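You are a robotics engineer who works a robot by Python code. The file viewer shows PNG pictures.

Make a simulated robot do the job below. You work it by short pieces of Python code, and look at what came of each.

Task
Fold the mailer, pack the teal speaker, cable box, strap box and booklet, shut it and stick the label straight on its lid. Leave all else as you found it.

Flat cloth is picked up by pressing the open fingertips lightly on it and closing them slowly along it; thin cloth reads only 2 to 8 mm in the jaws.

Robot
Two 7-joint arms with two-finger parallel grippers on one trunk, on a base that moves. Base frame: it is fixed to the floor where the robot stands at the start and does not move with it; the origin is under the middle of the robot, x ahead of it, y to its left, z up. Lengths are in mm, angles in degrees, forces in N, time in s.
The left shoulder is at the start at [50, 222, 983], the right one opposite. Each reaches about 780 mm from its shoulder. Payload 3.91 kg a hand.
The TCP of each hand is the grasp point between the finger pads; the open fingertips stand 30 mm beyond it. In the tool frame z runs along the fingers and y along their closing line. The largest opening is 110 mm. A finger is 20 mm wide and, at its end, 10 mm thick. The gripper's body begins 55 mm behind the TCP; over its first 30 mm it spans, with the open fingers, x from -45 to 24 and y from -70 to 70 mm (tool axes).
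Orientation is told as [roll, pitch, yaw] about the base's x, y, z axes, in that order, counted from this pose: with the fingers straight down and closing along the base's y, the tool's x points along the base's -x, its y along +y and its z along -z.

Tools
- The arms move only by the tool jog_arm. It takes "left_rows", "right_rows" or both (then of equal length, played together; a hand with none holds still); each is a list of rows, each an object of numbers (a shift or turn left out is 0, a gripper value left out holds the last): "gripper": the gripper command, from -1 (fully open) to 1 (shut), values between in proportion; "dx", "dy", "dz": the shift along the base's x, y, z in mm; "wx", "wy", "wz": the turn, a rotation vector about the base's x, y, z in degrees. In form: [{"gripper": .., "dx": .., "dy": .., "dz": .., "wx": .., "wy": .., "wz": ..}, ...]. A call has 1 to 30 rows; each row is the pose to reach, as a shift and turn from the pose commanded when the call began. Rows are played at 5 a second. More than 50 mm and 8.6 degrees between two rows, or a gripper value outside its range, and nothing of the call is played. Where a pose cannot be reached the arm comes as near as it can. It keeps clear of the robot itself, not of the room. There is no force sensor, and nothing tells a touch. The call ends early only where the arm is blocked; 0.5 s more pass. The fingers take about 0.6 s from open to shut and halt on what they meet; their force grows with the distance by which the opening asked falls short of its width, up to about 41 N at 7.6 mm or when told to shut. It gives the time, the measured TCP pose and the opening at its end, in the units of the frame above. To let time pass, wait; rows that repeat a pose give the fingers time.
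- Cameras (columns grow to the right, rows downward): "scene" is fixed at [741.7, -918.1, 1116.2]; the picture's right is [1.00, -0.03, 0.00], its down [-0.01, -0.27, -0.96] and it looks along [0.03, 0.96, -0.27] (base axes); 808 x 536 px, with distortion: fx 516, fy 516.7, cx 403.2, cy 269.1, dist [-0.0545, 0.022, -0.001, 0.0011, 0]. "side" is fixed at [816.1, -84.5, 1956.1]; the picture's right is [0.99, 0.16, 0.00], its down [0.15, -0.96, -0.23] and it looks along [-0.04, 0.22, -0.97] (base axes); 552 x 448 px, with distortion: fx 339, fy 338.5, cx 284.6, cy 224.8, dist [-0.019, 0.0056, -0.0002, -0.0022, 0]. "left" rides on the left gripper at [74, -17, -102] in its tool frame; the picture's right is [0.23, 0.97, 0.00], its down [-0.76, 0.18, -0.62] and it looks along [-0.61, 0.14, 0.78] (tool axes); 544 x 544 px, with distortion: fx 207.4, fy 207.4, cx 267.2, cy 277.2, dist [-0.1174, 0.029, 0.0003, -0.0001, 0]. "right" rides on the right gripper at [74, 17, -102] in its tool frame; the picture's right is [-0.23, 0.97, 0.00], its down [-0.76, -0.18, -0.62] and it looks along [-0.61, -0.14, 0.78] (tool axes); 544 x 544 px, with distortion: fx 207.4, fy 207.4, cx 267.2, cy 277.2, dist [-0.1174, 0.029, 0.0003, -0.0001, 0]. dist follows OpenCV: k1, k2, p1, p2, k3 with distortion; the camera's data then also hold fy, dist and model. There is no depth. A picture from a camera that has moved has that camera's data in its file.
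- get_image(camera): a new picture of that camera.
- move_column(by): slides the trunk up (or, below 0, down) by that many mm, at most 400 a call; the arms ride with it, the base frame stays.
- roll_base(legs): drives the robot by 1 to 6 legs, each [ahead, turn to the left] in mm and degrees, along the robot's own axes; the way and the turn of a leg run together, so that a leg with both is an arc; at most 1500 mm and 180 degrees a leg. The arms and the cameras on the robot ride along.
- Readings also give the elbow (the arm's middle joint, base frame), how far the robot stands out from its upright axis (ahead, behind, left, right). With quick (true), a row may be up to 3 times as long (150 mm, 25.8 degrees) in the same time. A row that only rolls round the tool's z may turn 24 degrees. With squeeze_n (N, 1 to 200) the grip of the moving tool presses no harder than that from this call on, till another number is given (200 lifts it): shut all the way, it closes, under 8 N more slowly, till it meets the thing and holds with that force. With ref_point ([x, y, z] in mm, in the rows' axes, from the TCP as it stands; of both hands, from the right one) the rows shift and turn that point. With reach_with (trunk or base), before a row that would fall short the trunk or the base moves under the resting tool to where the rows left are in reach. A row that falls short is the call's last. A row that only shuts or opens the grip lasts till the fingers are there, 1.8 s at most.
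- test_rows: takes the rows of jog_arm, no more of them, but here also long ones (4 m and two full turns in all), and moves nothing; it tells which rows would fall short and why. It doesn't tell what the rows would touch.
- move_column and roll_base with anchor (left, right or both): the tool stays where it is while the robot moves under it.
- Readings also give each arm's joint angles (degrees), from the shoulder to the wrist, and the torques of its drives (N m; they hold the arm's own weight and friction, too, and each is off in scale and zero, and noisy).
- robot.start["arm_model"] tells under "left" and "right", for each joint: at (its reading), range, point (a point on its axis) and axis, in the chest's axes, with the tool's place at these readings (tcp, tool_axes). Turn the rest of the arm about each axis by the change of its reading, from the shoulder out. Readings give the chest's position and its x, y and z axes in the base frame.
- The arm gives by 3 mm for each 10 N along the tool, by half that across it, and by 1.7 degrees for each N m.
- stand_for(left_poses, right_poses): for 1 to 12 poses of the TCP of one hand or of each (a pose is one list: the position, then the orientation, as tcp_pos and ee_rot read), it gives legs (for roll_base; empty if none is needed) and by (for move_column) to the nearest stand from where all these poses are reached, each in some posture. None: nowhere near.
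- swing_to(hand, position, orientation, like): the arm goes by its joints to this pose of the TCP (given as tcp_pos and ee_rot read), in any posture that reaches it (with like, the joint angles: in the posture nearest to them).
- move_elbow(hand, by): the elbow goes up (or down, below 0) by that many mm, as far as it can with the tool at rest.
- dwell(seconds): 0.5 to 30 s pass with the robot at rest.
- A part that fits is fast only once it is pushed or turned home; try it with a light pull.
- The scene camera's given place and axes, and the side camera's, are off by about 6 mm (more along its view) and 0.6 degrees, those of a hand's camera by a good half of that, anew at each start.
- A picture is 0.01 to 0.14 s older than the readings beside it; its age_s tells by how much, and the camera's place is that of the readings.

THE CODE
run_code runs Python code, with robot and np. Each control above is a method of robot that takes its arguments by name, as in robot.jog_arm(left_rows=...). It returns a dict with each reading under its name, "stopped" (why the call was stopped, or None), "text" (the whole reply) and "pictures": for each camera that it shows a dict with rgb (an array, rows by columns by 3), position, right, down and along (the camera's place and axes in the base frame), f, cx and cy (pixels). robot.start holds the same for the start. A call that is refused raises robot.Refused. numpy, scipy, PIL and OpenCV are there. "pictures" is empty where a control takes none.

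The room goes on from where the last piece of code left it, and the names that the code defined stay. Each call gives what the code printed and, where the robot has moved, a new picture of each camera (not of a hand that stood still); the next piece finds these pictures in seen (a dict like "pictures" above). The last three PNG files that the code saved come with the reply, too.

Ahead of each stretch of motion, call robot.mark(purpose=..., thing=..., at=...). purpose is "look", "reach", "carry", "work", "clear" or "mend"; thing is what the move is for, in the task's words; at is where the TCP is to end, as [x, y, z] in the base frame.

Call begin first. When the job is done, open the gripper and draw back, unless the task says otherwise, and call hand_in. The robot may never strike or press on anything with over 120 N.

Request:
begin()

```text
The code runs in /workdir/runs/start0.
clock: 0.0
left_tcp_pos: [345.1, 409.0, 912.6]
left_ee_rot: [0.0, 0.0, 0.0]
left_gripper_width: 109.8
left_joint angles: [-1.4, 109.2, 11.4, 109.9, 111.4, -92.4, 22.5]
left_joint torques: [7.2, 9.28, 6.22, -1.77, 0.26, 0.02, -0.11]
left_elbow: [71.0, 501.5, 1085.6]
right_tcp_pos: [343.8, -212.5, 911.4]
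right_ee_rot: [0.0, 0.0, 0.0]
right_gripper_width: 110.1
right_joint angles: [84.4, 53.1, -57.6, 122.5, -77.1, 115.2, -108.7]
right_joint torques: [6.68, 1.03, 3.62, -0.15, 0.05, 0.04, -0.06]
right_elbow: [242.0, -450.3, 972.1]
trunk travel left (down, up): [-225.0, 257.0]
robot x, y, heading: [0.4, -0.7, -0.1]
stands out: [390.0, 293.0, 570.0, 519.0]
chest position: [0.2, -1.4, 983.7]
chest axes: [[1.0, 0.0, 0.0], [0.0, 1.0, 0.0], [0.0, 0.0, 1.0]]
at 0 s; pictures: scene, right, left, side
```

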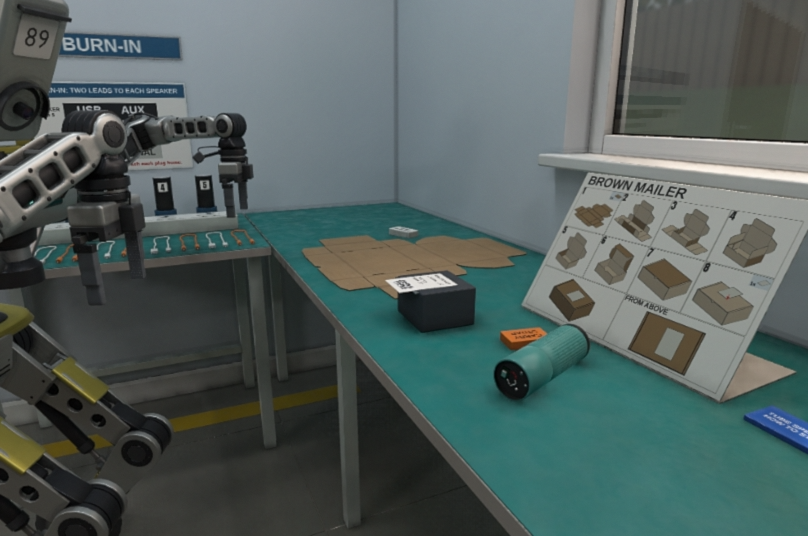

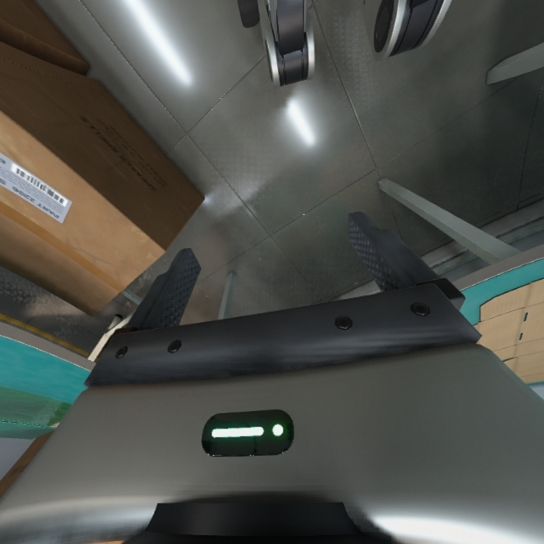

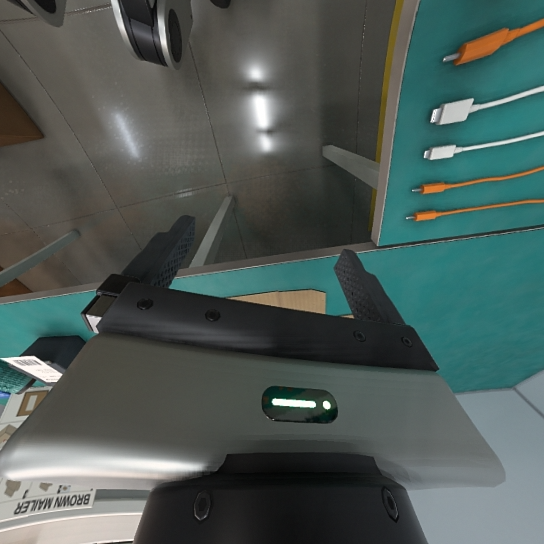

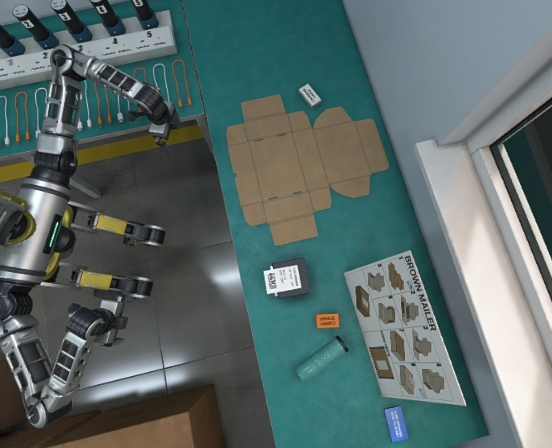

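```python
import numpy as np, cv2, json
from PIL import Image
print(robot.start.keys())
P=robot.start['pictures']
for k,v in P.items():
    print(k,{a:(b if a!='rgb' else b.shape) for a,b in v.items()})
print(robot.start['arm_model'])
def crop(img,x0,y0,x1,y1,s,name):
    c=cv2.resize(np.ascontiguousarray(img[y0:y1,x0:x1]),None,fx=s,fy=s,interpolation=cv2.INTER_CUBIC)
    Image.fromarray(c).save(name)
crop(P['scene']['rgb'],510,160,808,410,4,'card.png')
crop(P['side']['rgb'],210,70,410,260,5,'blank.png')
crop(P['scene']['rgb'],280,200,560,350,4,'blank2.png')
```

```text
dict_keys(['stopped', 'text', 'clock', 'left_tcp_pos', 'left_ee_rot', 'left_gripper_width', 'left_joint angles', 'left_joint torques', 'left_elbow', 'right_tcp_pos', 'right_ee_rot', 'right_gripper_width', 'right_joint angles', 'right_joint torques', 'right_elbow', 'trunk travel left (down, up)', 'robot x, y, heading', 'stands out', 'chest position', 'chest axes', 'pictures', 'arm_model'])
scene {'position': array([ 741.7, -918.1, 1116.2]), 'right': array([ 0.9995, -0.0329,  0.    ]), 'down': array([-0.0089, -0.2713, -0.9625]), 'along': array([ 0.0317,  0.9619, -0.2715]), 'f': 516.0, 'cx': 403.2, 'cy': 269.1, 'fy': 516.7, 'dist': array([-0.0545,  0.022 , -0.001 ,  0.0011,  0.    ]), 'model': 'radial', 'age_s': 0.117, 'rgb': (536, 808, 3)}
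right {'position': array([ 269.3, -193.5, 1012.6]), 'right': array([2.270e-01, 9.739e-01, 3.000e-04]), 'down': array([ 0.7618, -0.1777,  0.623 ]), 'along': array([ 0.6067, -0.1412, -0.7823]), 'f': 207.4, 'cx': 267.2, 'cy': 277.2, 'fy': 207.4, 'dist': array([-1.174e-01,  2.900e-02,  3.000e-04, -1.000e-04,  0.000e+00]), 'model': 'radial', 'age_s': 0.047, 'rgb': (544, 544, 3)}
left {'position': array([ 270.4,  389.5, 1014.3]), 'right': array([-0.2272,  0.9739, -0.001 ]), 'down': array([0.761 , 0.1781, 0.6238]), 'along': array([ 0.6077,  0.141 , -0.7816]), 'f': 207.4, 'cx': 267.2, 'cy': 277.2, 'fy': 207.4, 'dist': array([-1.174e-01,  2.900e-02,  3.000e-04, -1.000e-04,  0.000e+00]), 'model': 'radial', 'age_s': 0.04, 'rgb': (544, 544, 3)}
side {'position': array([ 816.1,  -84.5, 1956.1]), 'right': array([0.9873, 0.1586, 0.    ]), 'down': array([ 0.1545, -0.9618, -0.2259]), 'along': array([-0.0358,  0.2231, -0.9741]), 'f': 339.0, 'cx': 284.6, 'cy': 224.8, 'fy': 338.5, 'dist': array([-0.019 ,  0.0056, -0.0002, -0.0022,  0.    ]), 'model': 'radial', 'age_s': 0.116, 'rgb': (448, 552, 3)}
{'left': {'at': [-1.43, 109.17, 11.42, 109.88, 111.39, -92.36, 22.52], 'range': [[-66.0, 170.0], [-23.0, 147.0], [-147.0, 147.0], [2.0, 144.0], [-164.0, 164.0], [-115.0, 115.0], [-172.0, 172.0]], 'point': [[50.0, 157.8, 0.0], [50.0, 222.2, 0.0], [50.7, 306.6, 29.3], [72.1, 502.0, 101.0], [164.0, 484.1, 112.0], [344.8, 409.2, 120.1], [344.8, 409.2, 65.1]], 'axis': [[0.0, -1.0, 0.0], [0.9997, 0.0, -0.0249], [-0.0082, -0.9445, -0.3283], [0.175, 0.3219, -0.9305], [-0.9231, 0.3824, -0.0413], [-0.3827, -0.9239, 0.0003], [-0.0001, 0.0004, 1.0]], 'slides': [False, False, False, False, False, False, False], 'tcp': [344.8, 409.2, -69.9], 'tool_axes': [[-1.0, -0.0003, -0.0001], [-0.0003, 1.0, -0.0004], [0.0001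, -0.0004, -1.0]]}, 'right': {'at': [84.41, 53.13, -57.64, 122.5, -77.15, 115.16, -108.73], 'range': [[-66.0, 170.0], [-23.0, 147.0], [-147.0, 147.0], [2.0, 144.0], [-164.0, 164.0], [-115.0, 115.0], [-172.0, 172.0]], 'point': [[50.0, -157.8, 0.0], [50.0, -222.2, 0.0], [103.3, -293.7, -5.2], [242.2, -450.2, -8.1], [286.8, -379.2, 35.1], [343.7, -211.3, 118.4], [343.7, -211.3, 63.4]], 'axis': [[0.0, -1.0, 0.0], [-0.0975, 0.0, -0.9952], [0.5972, -0.8, -0.0585], [-0.3438, -0.3212, 0.8824], [0.2904, 0.8573, 0.4252], [-0.9471, 0.3209, -0.0001], [0.0001, 0.0, -1.0]], 'slides': [False, False, False, False, False, False, False], 'tcp': [343.7, -211.3, -71.6], 'tool_axes': [[-1.0, -0.0003, -0.0001], [-0.0003, 1.0, 0.0], [0.0001, 0.0, -1.0]]}}
at 0 s; pictures: card.png, blank.png, blank2.png
```

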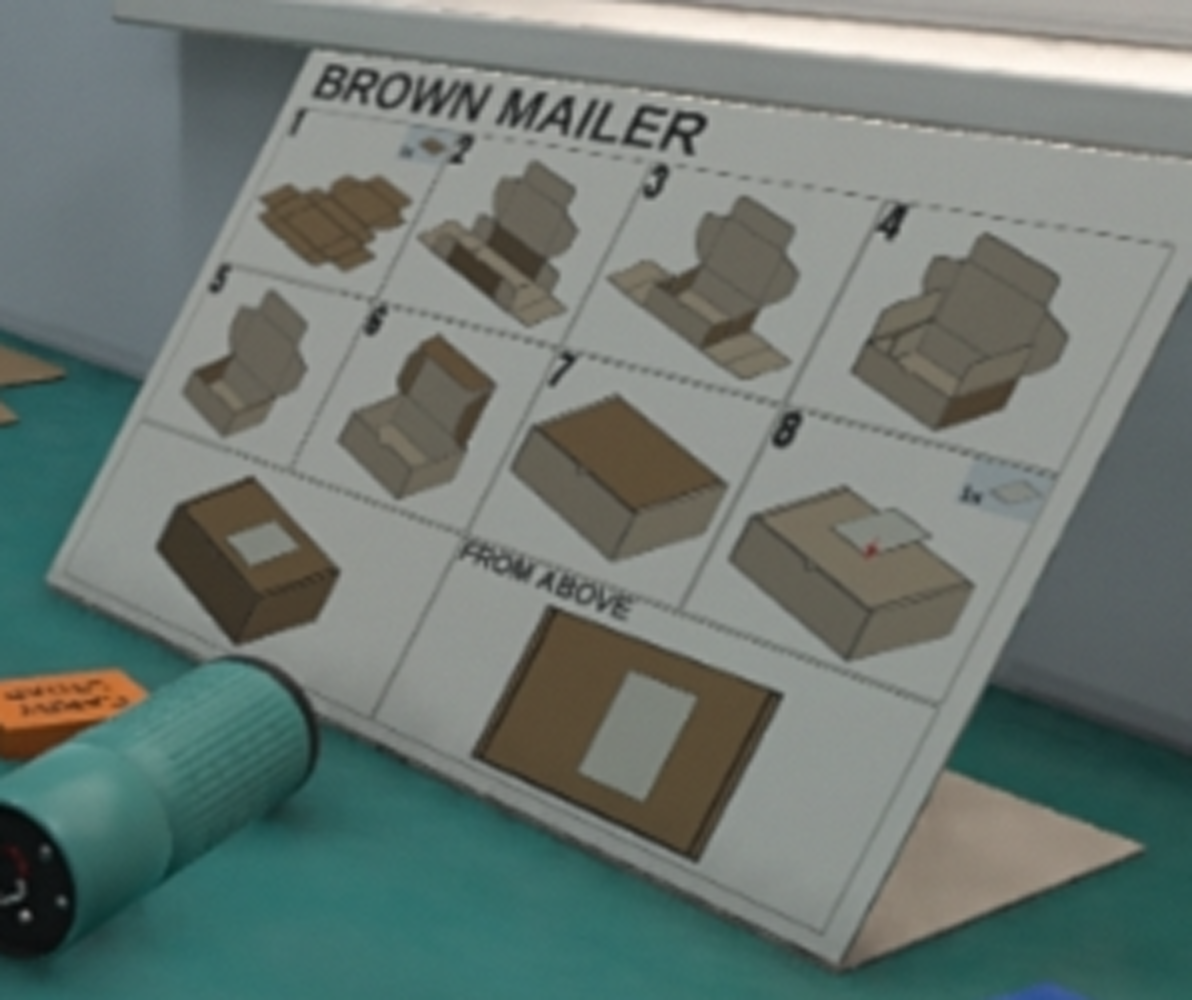

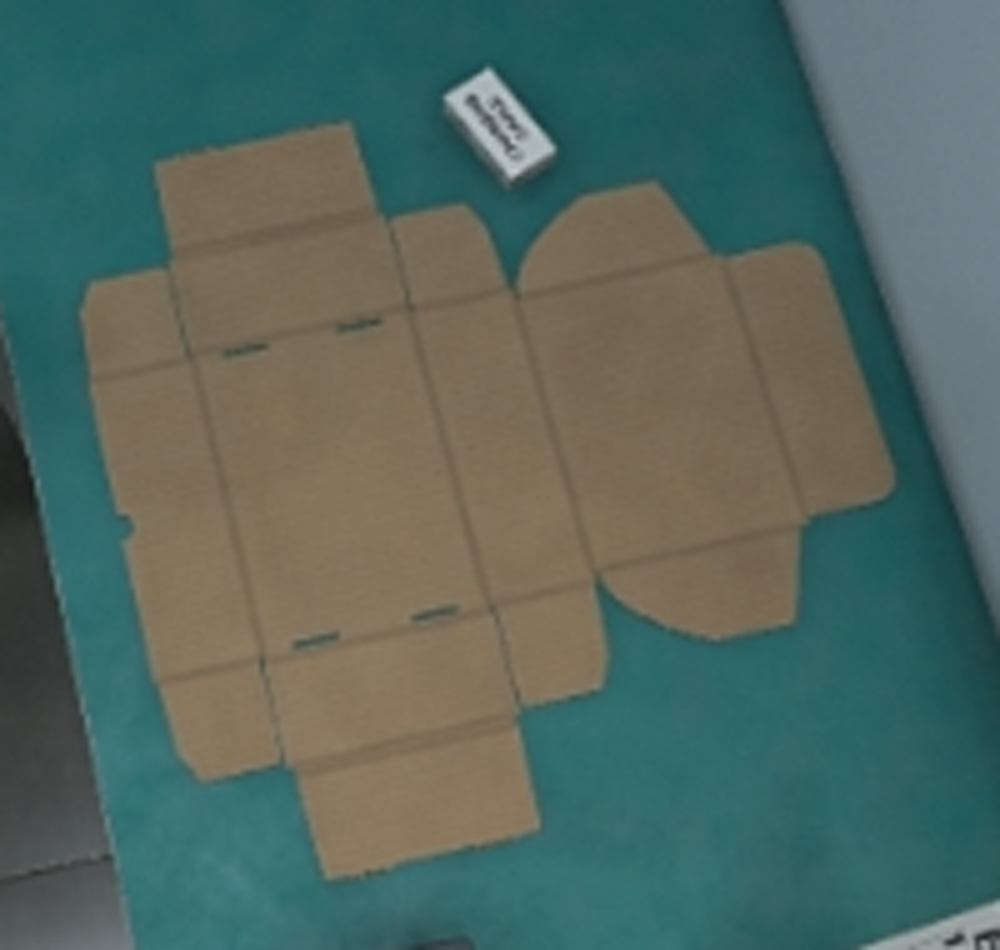

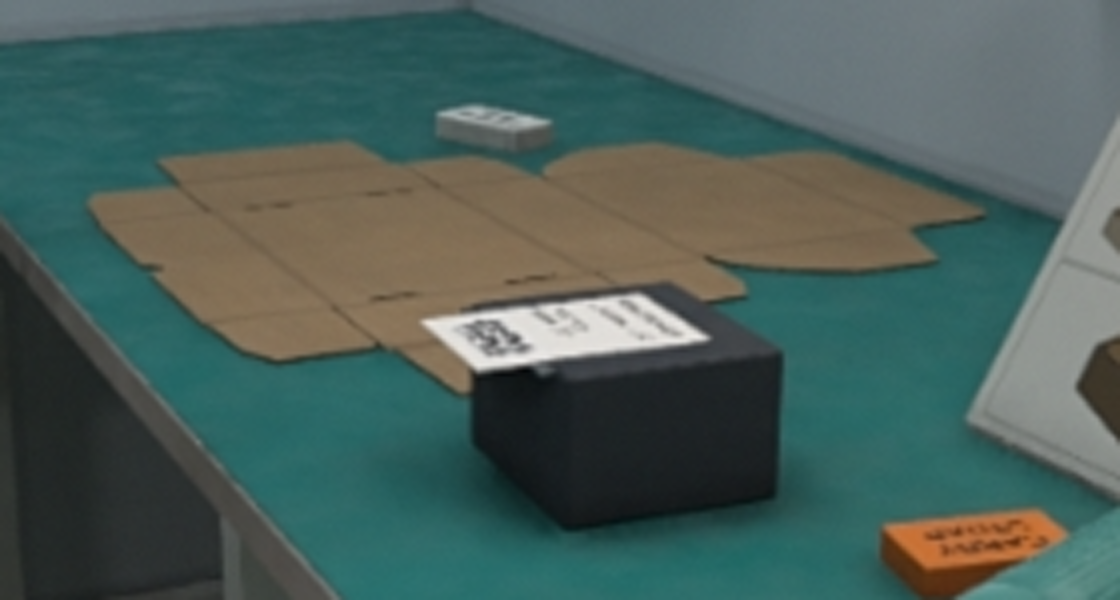

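```python
def Kd(c): return np.array([[c['f'],0,c['cx']],[0,c.get('fy',c['f']),c['cy']],[0,0,1.]]),np.array(c['dist'],float)
def Rc(c): return np.array([c['right'],c['down'],c['along']],float)
def ray(c,u,v):
    K,d=Kd(c)
    p=cv2.undistortPointsIter(np.array([[[u,v]]],float),K,d,None,None,(cv2.TERM_CRITERIA_COUNT|cv2.TERM_CRITERIA_EPS,100,1e-9))[0,0]
    r=Rc(c).T@np.array([p[0],p[1],1.]); return r/np.linalg.norm(r)
def onz(c,u,v,z):
    r=ray(c,u,v); o=np.array(c['position'],float); return o+r*(z-o[2])/r[2]
def proj(c,X):
    K,d=Kd(c); X=np.atleast_2d(np.array(X,float))
    Y=(X-np.array(c['position']))@Rc(c).T
    return cv2.projectPoints(Y.reshape(-1,1,3),np.zeros(3),np.zeros(3),K,d)[0].reshape(-1,2)
def tri(obs):
    A=np.zeros((3,3));b=np.zeros(3)
    for c,u,v in obs:
        r=ray(c,u,v);M=np.eye(3)-np.outer(r,r);A+=M;b+=M@np.array(c['position'])
    X=np.linalg.solve(A,b)
    e=[np.linalg.norm(np.cross(ray(c,u,v),X-c['position'])) for c,u,v in obs]
    return X,e
def ortho(c,z,x0,x1,y0,y1,s=2.0,name=None,grid=50):
    # picture: up=+x, left=+y
    xs=np.arange(x1,x0,-1/s); ys=np.arange(y1,y0,-1/s)
    XX,YY=np.meshgrid(xs,ys,indexing='ij')
    X=np.stack([XX.ravel(),YY.ravel(),np.full(XX.size,z)],1)
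    Y=(X-np.array(c['position']))@Rc(c).T
    K,d=Kd(c); x=Y[:,0]/Y[:,2]; y=Y[:,1]/Y[:,2]; r2=x*x+y*y
    f=1+d[0]*r2+d[1]*r2**2+d[4]*r2**3
    xd=x*f+2*d[2]*x*y+d[3]*(r2+2*x*x); yd=y*f+d[2]*(r2+2*y*y)+2*d[3]*x*y
    u=K[0,0]*xd+K[0,2]; v=K[1,1]*yd+K[1,2]; bad=(Y[:,2]<=0)|(r2>5); u[bad]=-10
    im=cv2.remap(np.ascontiguousarray(c['rgb']),u.reshape(XX.shape).astype('f4'),v.reshape(XX.shape).astype('f4'),cv2.INTER_CUBIC)
    if grid:
        for gx in range(int(np.ceil(x0/grid)*grid),int(x1),grid):
            for gy in range(int(np.ceil(y0/grid)*grid),int(y1),grid):
                cv2.drawMarker(im,(int(round((y1-gy)*s)),int(round((x1-gx)*s))),(255,0,0),cv2.MARKER_CROSS,7,1)
            cv2.putText(im,str(gx),(2,int((x1-gx)*s)),0,0.45,(255,255,0),1)
        for gy in range(int(np.ceil(y0/grid)*grid),int(y1),grid):
            cv2.putText(im,str(gy),(int((y1-gy)*s)-12,14),0,0.45,(255,255,0),1)
    if name: Image.fromarray(im).save(name)
    return im
sc,sd=P['scene'],P['side']
def s5(x,y): return (210+(x+.5)/5-.5,70+(y+.5)/5-.5)
def s4(x,y): return (280+(x+.5)/4-.5,200+(y+.5)/4-.5)
pairs=[((156,162),(158,160)),((351,123),(354,142)),((203,781),(275,359)),((245,350),(268,206)),((360,325),(390,192)),((316,640),(394,296)),((435,613),(532,278)),((797,622),(938,260)),((604,686),(746,294)),((656,183),(660,143)),((597,573),(706,257)),((281,762),(376,347))]
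for a,b in pairs:
    print(a,b,*tri([(sd,*s5(*a)),(sc,*s4(*b))]))
```

```text
(156, 162) (158, 160) [528.86799386 648.6277822  771.69421896] [np.float64(4.059215291996135), np.float64(4.05921529199604)]
(351, 123) (354, 142) [676.5010691  706.50342255 772.46191925] [np.float64(6.17563830848442), np.float64(6.1756383084844595)]
(203, 781) (275, 359) [653.67820599 164.86232289 765.69640949] [np.float64(3.0045527889444057), np.float64(3.0045527889440757)]
(245, 350) (268, 206) [625.16562062 501.46526309 770.10957069] [np.float64(3.4415520849659247), np.float64(3.4415520849656884)]
(360, 325) (390, 192) [709.6764813  535.26720351 771.51170371] [np.float64(4.529398787860582), np.float64(4.529398787860805)]
(316, 640) (394, 296) [716.96935805 282.17135277 766.93629552] [np.float64(3.5604457491065826), np.float64(3.5604457491069215)]
(435, 613) (532, 278) [801.16831697 316.15149833 767.80244959] [np.float64(4.669318010308095), np.float64(4.669318010308189)]
(797, 622) (938, 260) [1065.36595051  351.90217333  766.74277981] [np.float64(3.9909635106560613), np.float64(3.9909635106559707)]
(604, 686) (746, 294) [930.55388267 280.79590361 766.18845481] [np.float64(3.7362862434249076), np.float64(3.7362862434247863)]
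(656, 183) (660, 143) [920.85861392 692.30804934 772.32913456] [np.float64(6.294814133043902), np.float64(6.29481413304376)]
(597, 573) (706, 257) [915.82211993 366.35200775 766.4496466 ] [np.float64(5.319781357907585), np.float64(5.319781357907487)]
(281, 762) (376, 347) [707.65987211 187.73838906 764.81483867] [np.float64(4.041858492072969), np.float64(4.041858492073256)]
at 0 s; pictures: none, as the robot has not moved
```

```python
ortho(sd,767,450,1200,-50,850,1.4,'o1.png')
ortho(sd,767,450,1200,-750,150,1.4,'o2.png')
crop(sd['rgb'],240,230,480,448,5,'items.png')
```

```text
at 0 s; pictures: o1.png, o2.png, items.png
```

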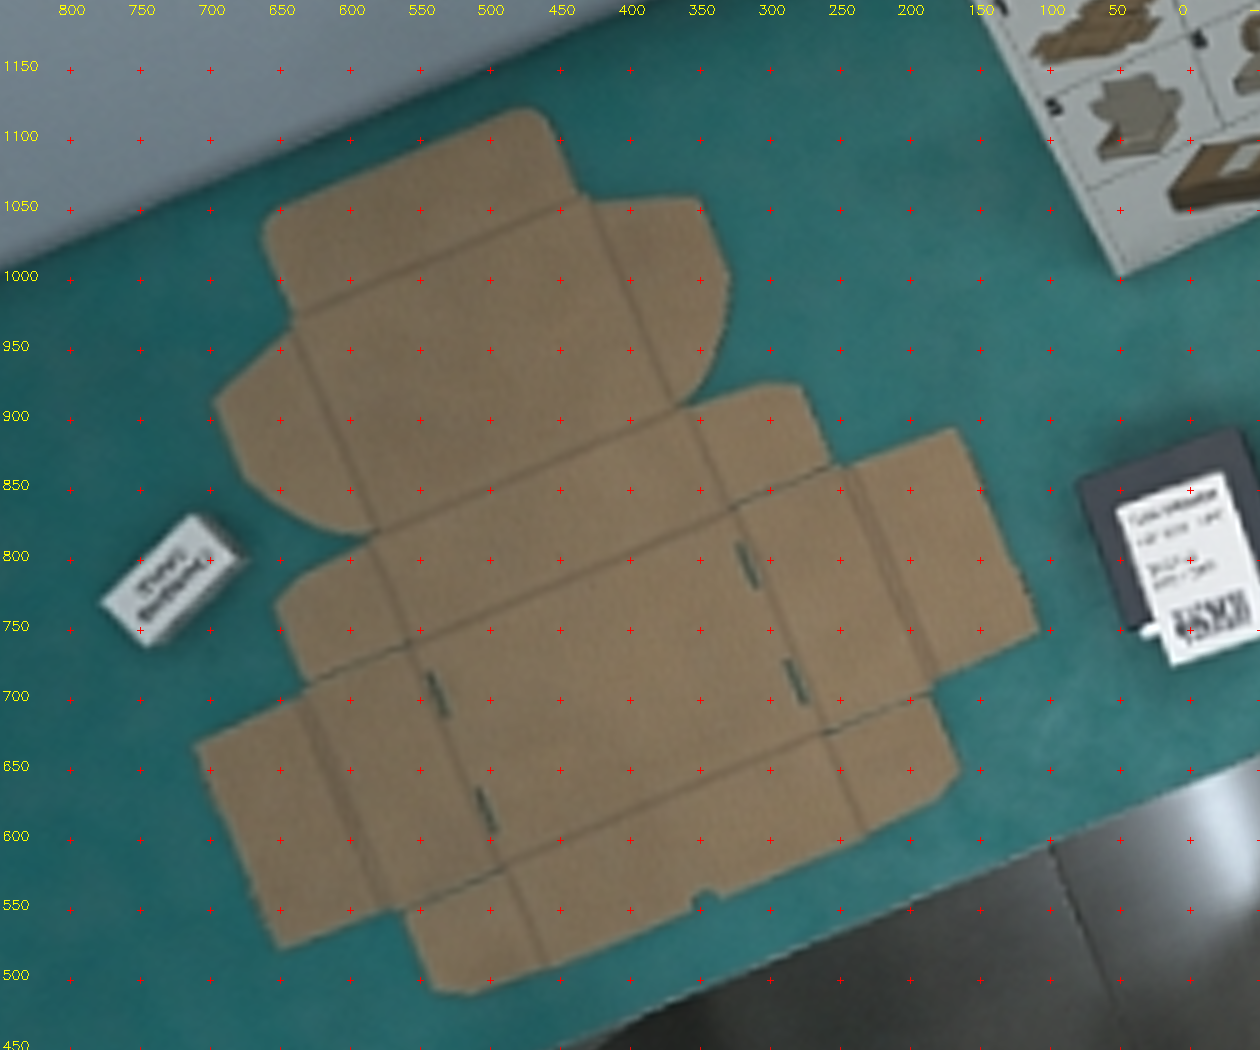

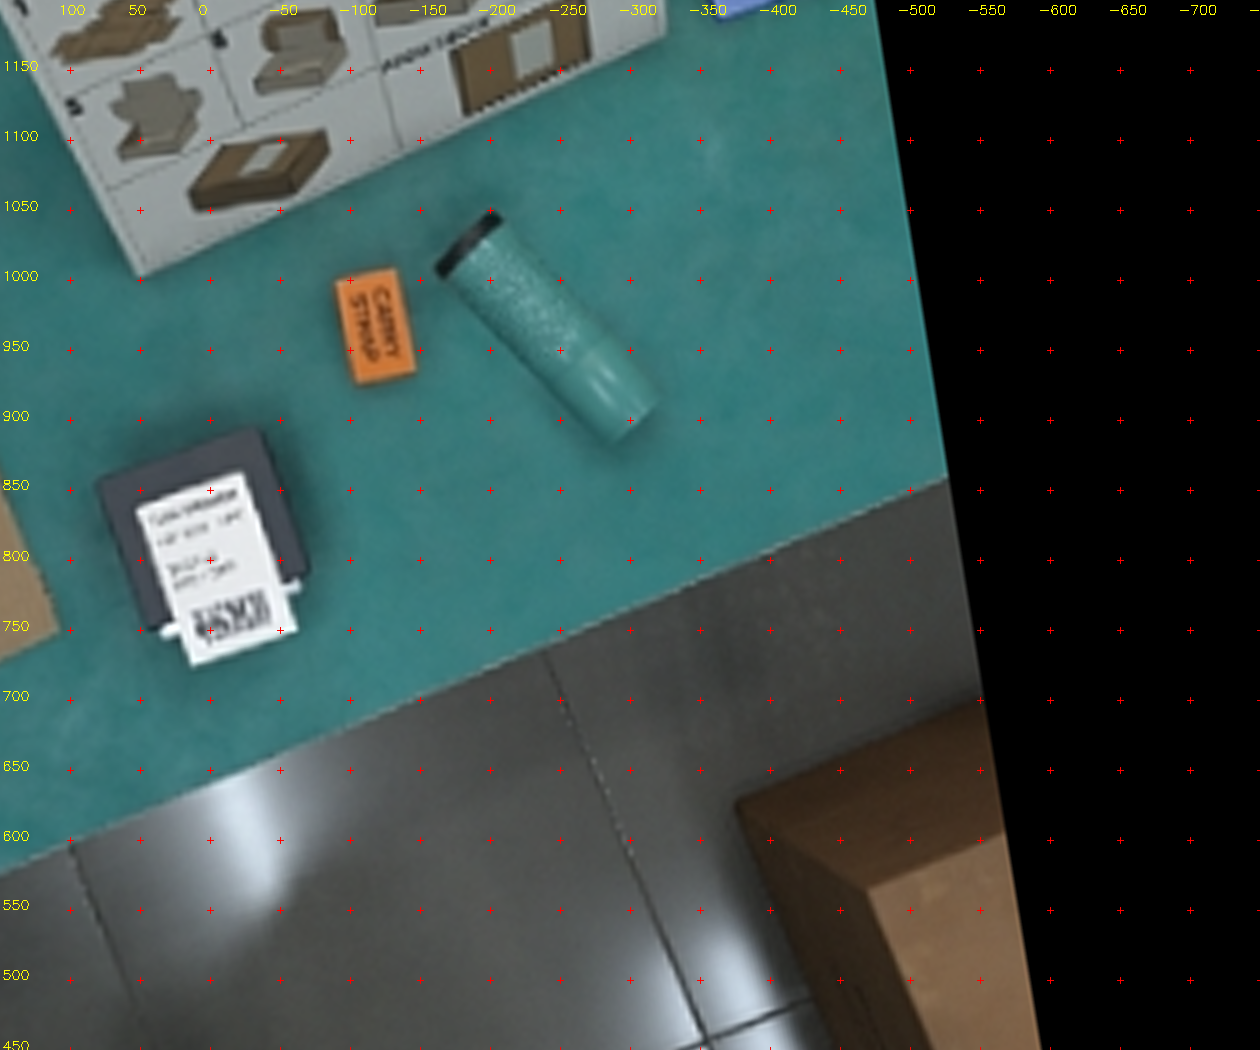

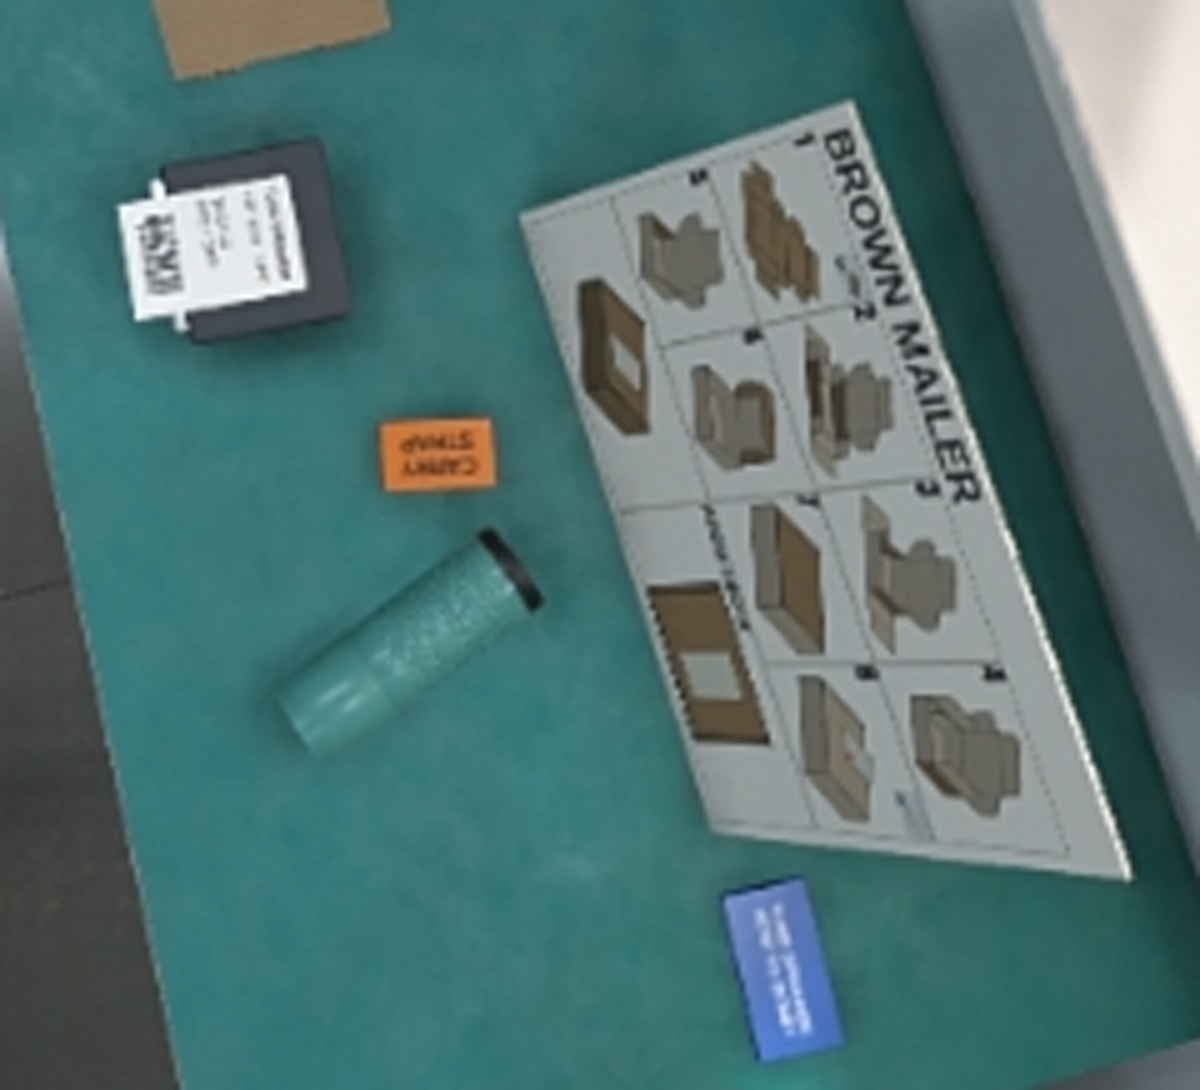

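```python
from scipy.spatial.transform import Rotation as Rot
def Rz(a): return Rot.from_euler('z',a,degrees=True).as_matrix()
def projv(c,X):
    Y=(X-np.array(c['position']))@Rc(c).T
    K,d=Kd(c); x=Y[:,0]/Y[:,2]; y=Y[:,1]/Y[:,2]; r2=x*x+y*y
    f=1+d[0]*r2+d[1]*r2**2+d[4]*r2**3
    xd=x*f+2*d[2]*x*y+d[3]*(r2+2*x*x); yd=y*f+d[2]*(r2+2*y*y)+2*d[3]*x*y
    u=K[0,0]*xd+K[0,2]; v=K[1,1]*yd+K[1,2]; bad=(Y[:,2]<=0)|(r2>5); u[bad]=-10
    return u,v
def orthoF(c,O,ang,z,x0,x1,y0,y1,s=2.0,name=None,grid=50):
    xs=np.arange(x1,x0,-1/s); ys=np.arange(y1,y0,-1/s)
    XX,YY=np.meshgrid(xs,ys,indexing='ij')
    X=np.stack([XX.ravel(),YY.ravel(),np.full(XX.size,float(z))],1)@Rz(ang).T+np.array([O[0],O[1],0])
    u,v=projv(c,X)
    im=cv2.remap(np.ascontiguousarray(c['rgb']),u.reshape(XX.shape).astype('f4'),v.reshape(XX.shape).astype('f4'),cv2.INTER_CUBIC)
    if grid:
        for gx in range(int(np.ceil(x0/grid)*grid),int(x1),grid):
            for gy in range(int(np.ceil(y0/grid)*grid),int(y1),grid):
                cv2.drawMarker(im,(int(round((y1-gy)*s)),int(round((x1-gx)*s))),(255,0,0),cv2.MARKER_CROSS,7,1)
            cv2.putText(im,str(gx),(2,int((x1-gx)*s)),0,0.45,(255,255,0),1)
        for gy in range(int(np.ceil(y0/grid)*grid),int(y1),grid):
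            cv2.putText(im,str(gy),(int((y1-gy)*s)-12,14),0,0.45,(255,255,0),1)
    if name: Image.fromarray(im).save(name)
    return im
O0=np.array([708.75,407.]);A0=22.8
orthoF(sd,O0,A0,767,-250,470,-400,400,1.6,'o1.png')
orthoF(sd,O0,A0,767,-1100,600,-1200,700,0.6,'o2.png',grid=100)
orthoF(sd,O0,A0,0,-1400,600,-1200,700,0.6,'o3.png',grid=100)
```

```text
at 0 s; pictures: o1.png, o2.png, o3.png
```

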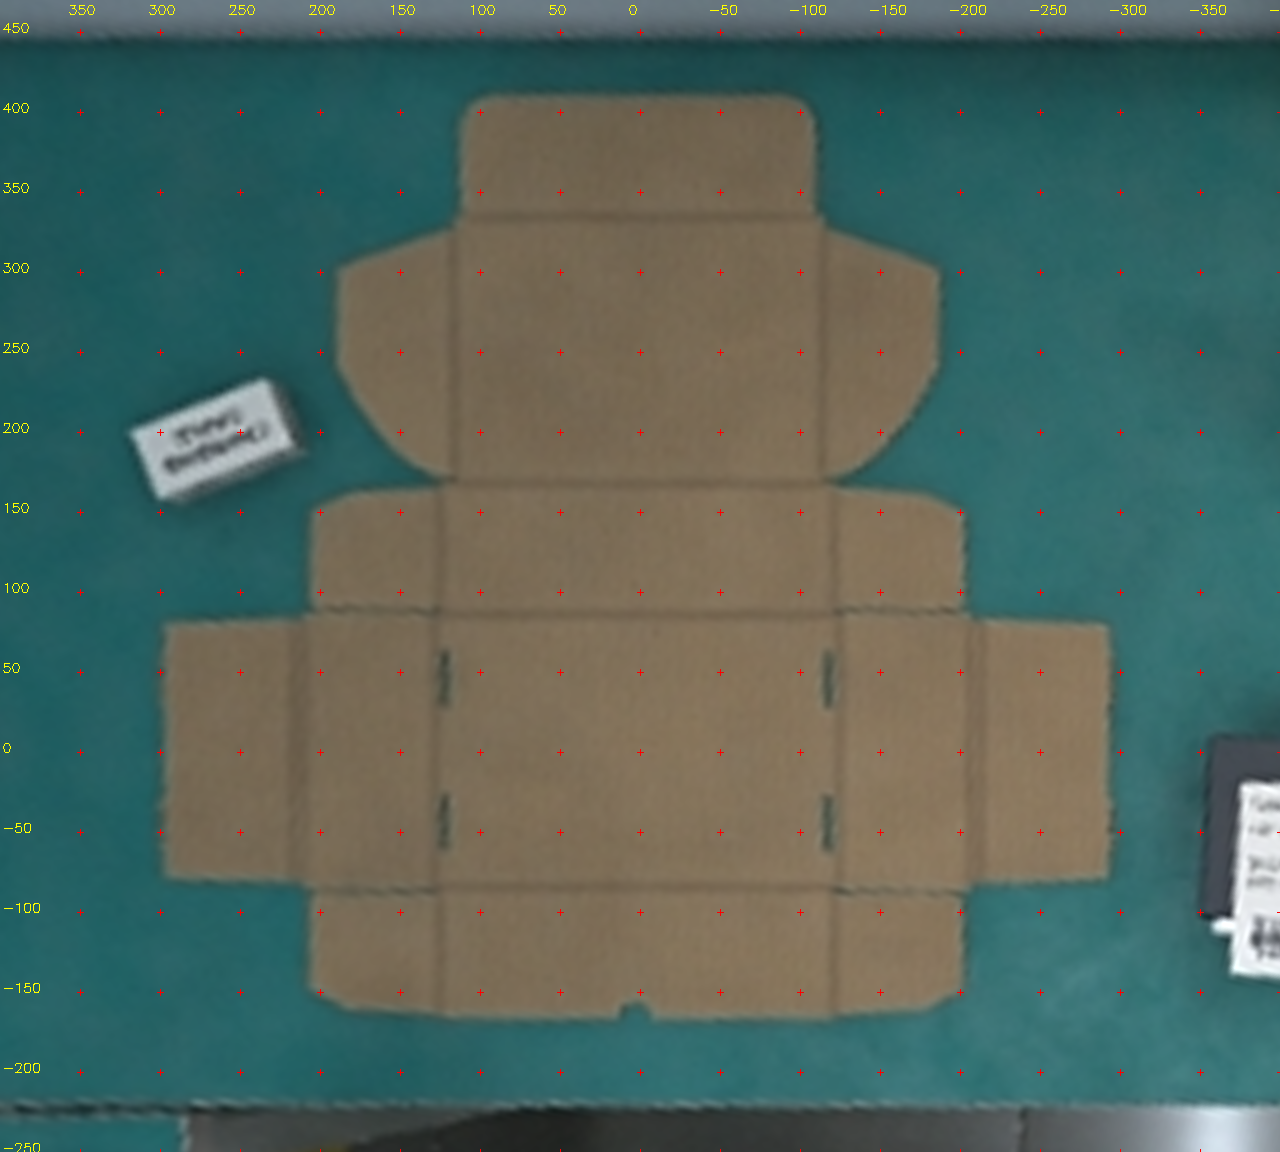

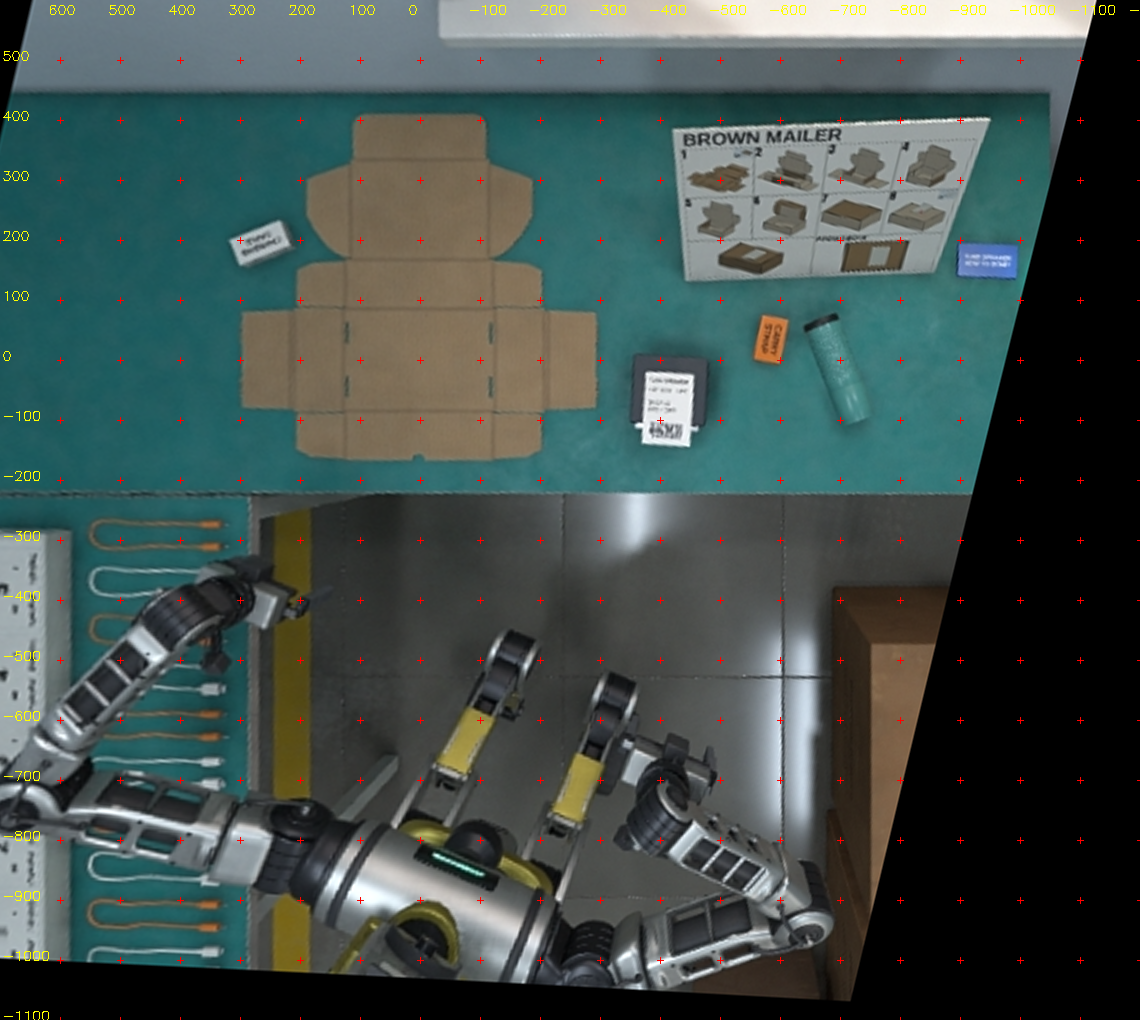

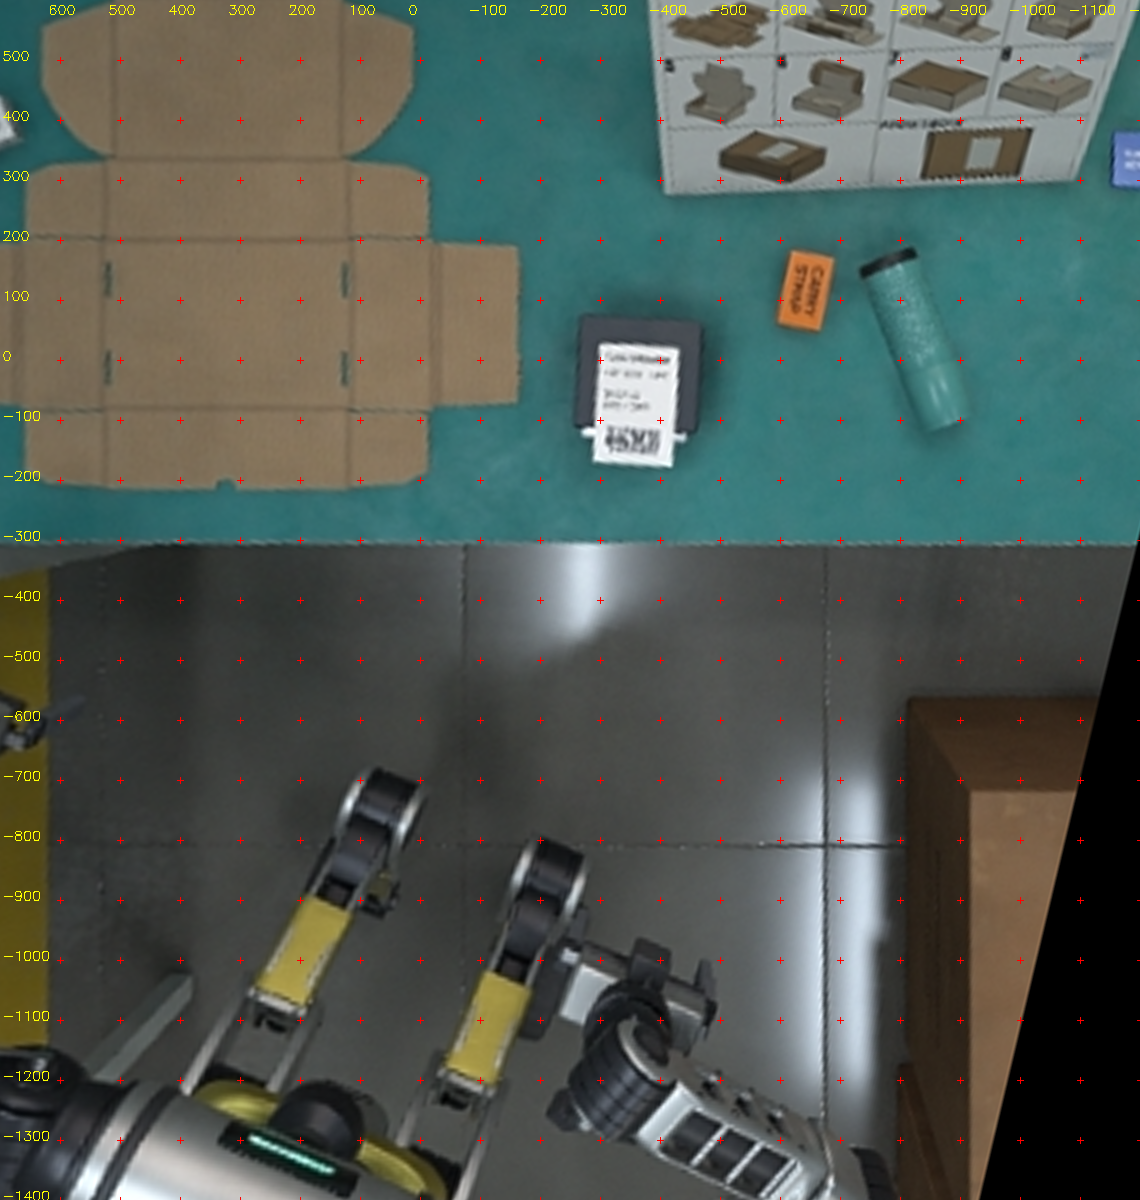

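```python
def toT(X): 
    X=np.array(X,float); return Rz(-A0)@(X-np.array([O0[0],O0[1],0]))
def frT(X): return Rz(A0)@np.array(X,float)+np.array([O0[0],O0[1],0])
for n,p in dict(leg1=(352,524),leg2=(270,447),leg3=(281,379),leg4=(250,386)).items():
    print(n,toT(onz(sc,*p,0)).round())
crop(sc['rgb'],0,80,420,536,2.6,'a.png')
crop(sd['rgb'],0,0,260,448,2.6,'b.png')
crop(P['left']['rgb'],0,0,544,400,2.2,'c.png')
```

```text
leg1 [-107.  -59.    0.]
leg2 [-253.  417.    0.]
leg3 [-107.  919.    0.]
leg4 [-247.  909.    0.]
at 0 s; pictures: a.png, b.png, c.png
```

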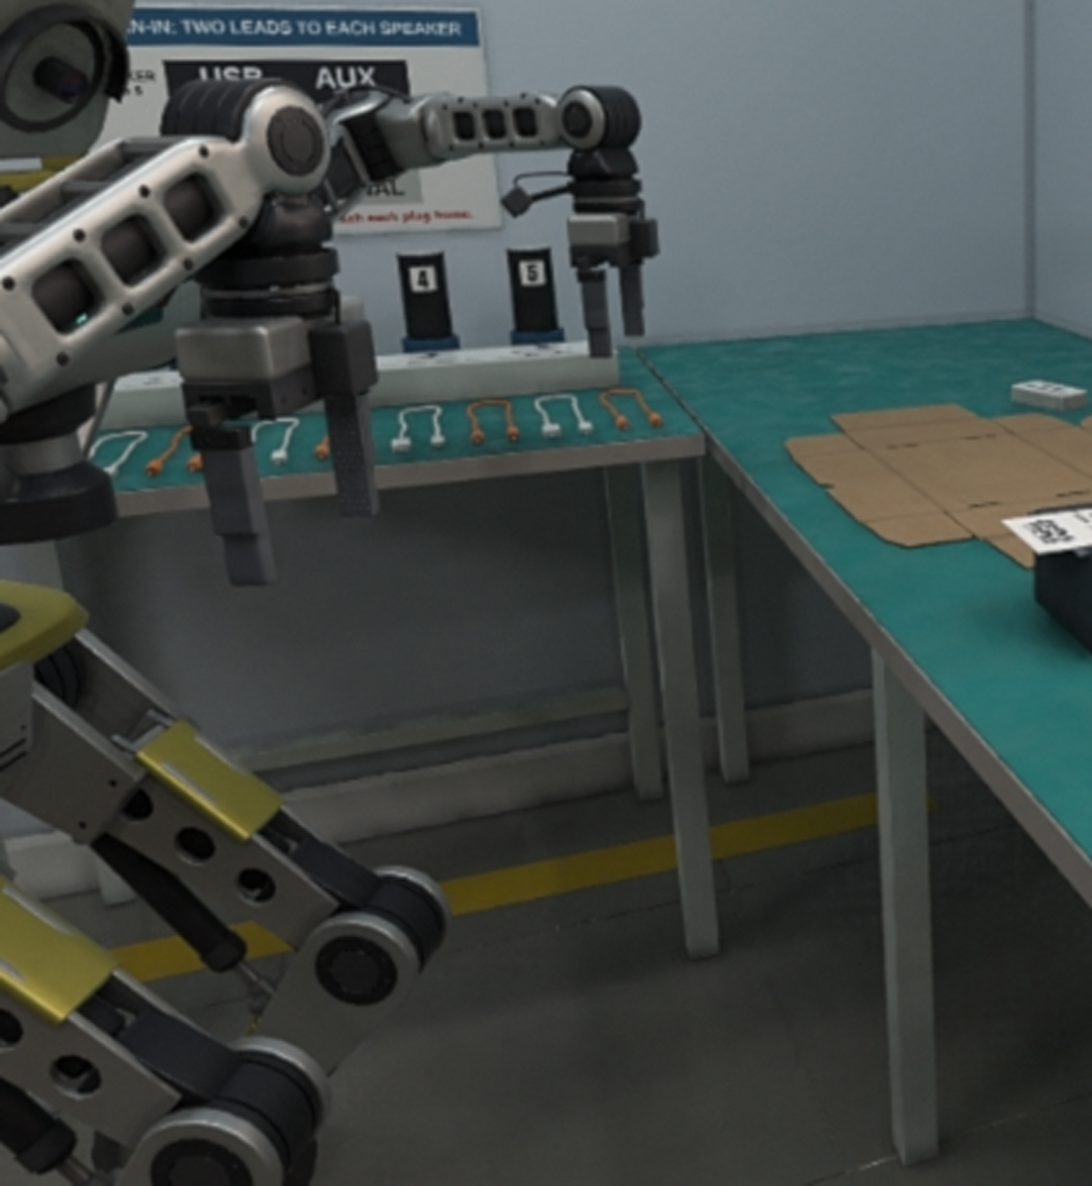

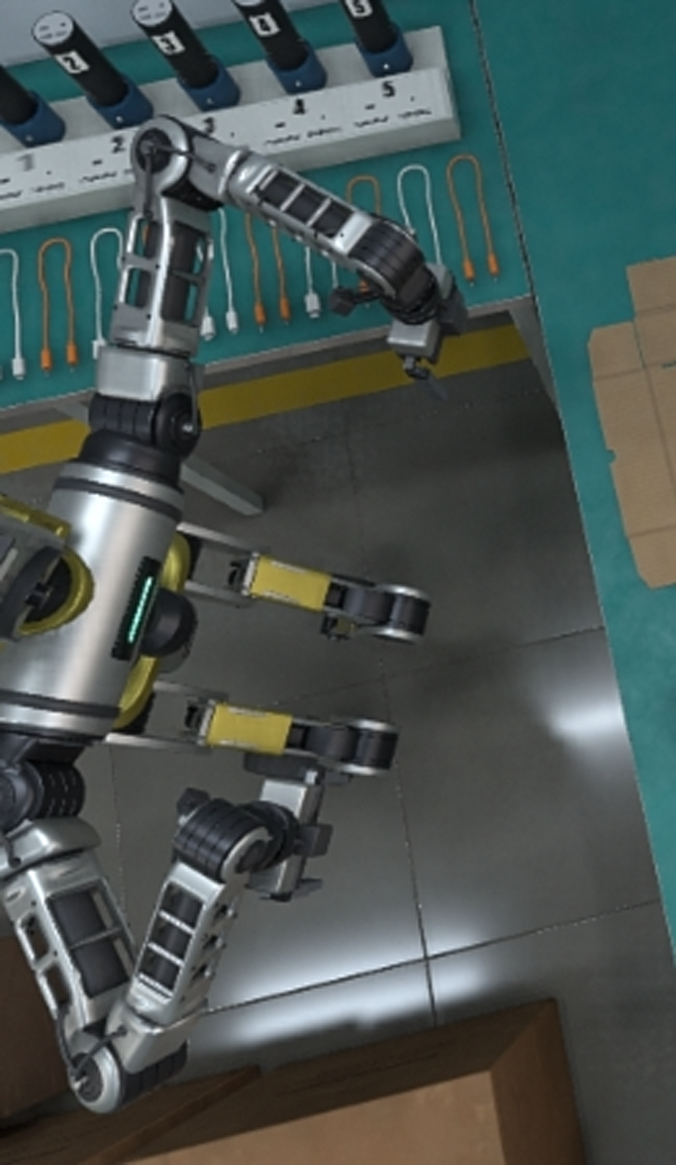

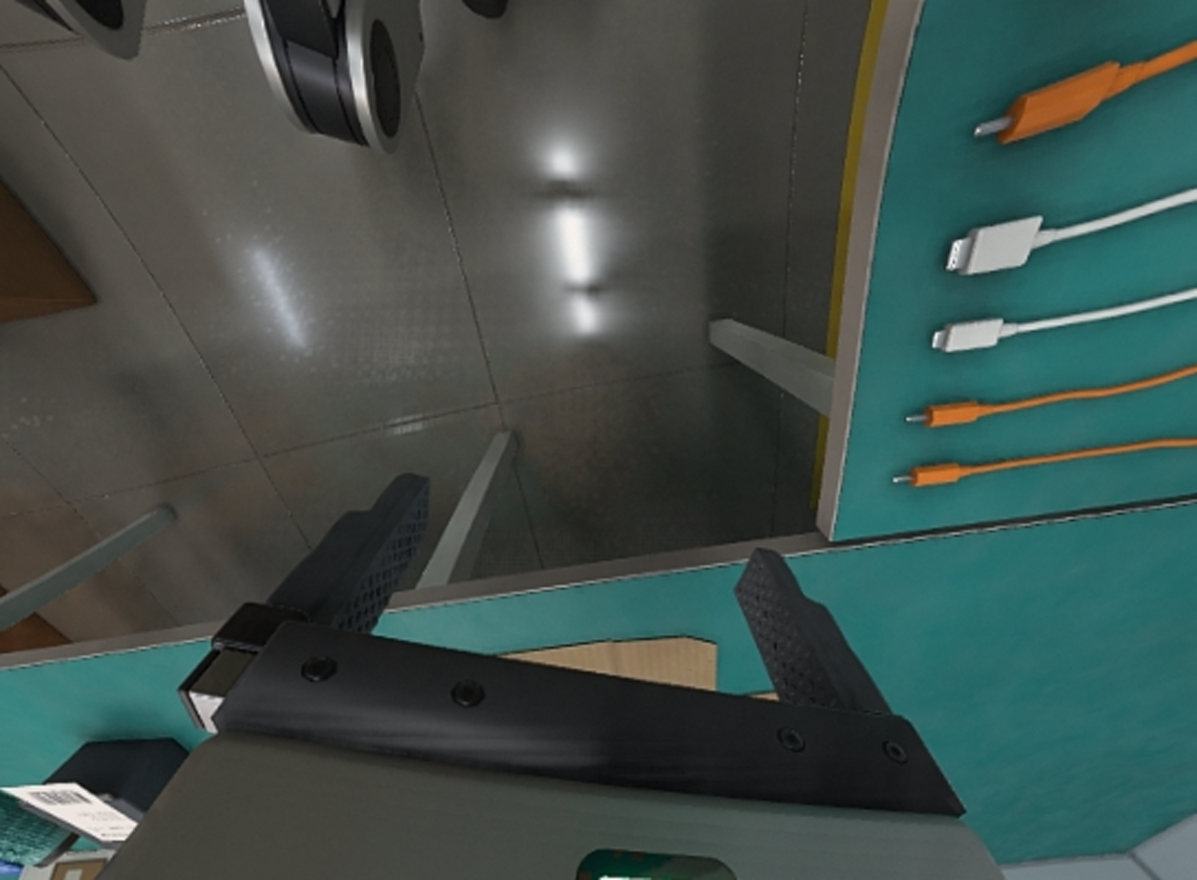

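```python
L0,R0=P['left'],P['right']
print(toT(onz(L0,229.5,197,0)), toT(onz(R0,383,183,0)), toT(onz(R0,232,272,0)),toT(onz(L0,76,233,0)))
X,e=tri([(sc,352,524),(L0,229.5,198),(R0,383,183)]);print(toT(X),e)
X,e=tri([(sc,138,452),(sd,154,237)]);print('knee',X,e)
AM=robot.start['arm_model']
def fk(h,q,full=False):
    m=AM[h];R=np.eye(3);t=np.zeros(3);pts=[];axs=[]
    for i in range(7):
        a=np.array(m['axis'][i]);a=a/np.linalg.norm(a);p=np.array(m['point'][i])
        pts.append(R@p+t);axs.append(R@a)
        Ri=Rot.from_rotvec(a*np.radians(q[i]-m['at'][i])).as_matrix()
        t=R@(p-Ri@p)+t;R=R@Ri
    pos=R@np.array(m['tcp'])+t;Rt=R@np.array(m['tool_axes']).T
    return (pos,Rt,np.array(pts),np.array(axs)) if full else (pos,Rt)
from scipy.optimize import least_squares
def ik(h,pos,Rt,q0,wq=0.02):
    rg=np.array(AM[h]['range']);q0=np.clip(np.array(q0,float),rg[:,0]+1.01,rg[:,1]-1.01)
    def f(q):
        p,R=fk(h,q)
        return np.r_[p-pos,200*Rot.from_matrix(R@Rt.T).as_rotvec(),wq*(q-q0)]
    r=least_squares(f,q0,bounds=(rg[:,0]+1,rg[:,1]-1))
    return r.x,np.linalg.norm(r.fun[:6])
RD=np.diag([-1.,1,-1])
def rpy2R(e): return Rot.from_euler('xyz',e,degrees=True).as_matrix()@RD
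def R2rpy(R): return Rot.from_matrix(R@RD).as_euler('xyz',degrees=True)
for h in ('left','right'):
    p,R,pts,ax=fk(h,AM[h]['at'],True);print(h,p,np.linalg.norm(pts[3]-pts[1]),np.linalg.norm(pts[5]-pts[3]))
    print(fk(h,[0,0,0,2,0,0,0],True)[2].round(), fk(h,[0,0,0,2,0,0,0])[1].round(2))
```

```text
[-135.50784763  -80.08223009    0.        ] [-126.4995622   -68.10733959    0.        ] [ -144.57253748 -1007.11071518     0.        ] [ -123.60639688 -1024.23088508     0.        ]
[-126.64740702  -75.81132604   13.84492261] [np.float64(13.907532167415962), np.float64(8.125786917592478), np.float64(7.355022929260537)]
knee [158.85733236 118.55058107 386.86409484] [np.float64(1.146514077100409), np.float64(1.1465140771003686)]
left [344.8 409.2 -69.9] 298.2908815233882 288.69004139387977
[[  50.  158.    0.]
 [  50.  222.    0.]
 [  50.  222.  -89.]
 [  70.  222. -298.]
 [  53.  222. -390.]
 [  60.  222. -586.]
 [  62.  222. -641.]] [[-1.    0.    0.04]
 [ 0.    1.    0.  ]
 [-0.04  0.   -1.  ]]
right [ 343.7 -211.3  -71.6] 298.3126715377676 288.7519870061503
[[  50. -158.    0.]
 [  50. -222.    0.]
 [  50. -222.  -89.]
 [  70. -222. -298.]
 [  53. -222. -390.]
 [  60. -222. -586.]
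 [  62. -222. -641.]] [[-1.    0.    0.03]
 [ 0.    1.    0.  ]
 [-0.03  0.   -1.  ]]
at 0 s; pictures: none, as the robot has not moved
```

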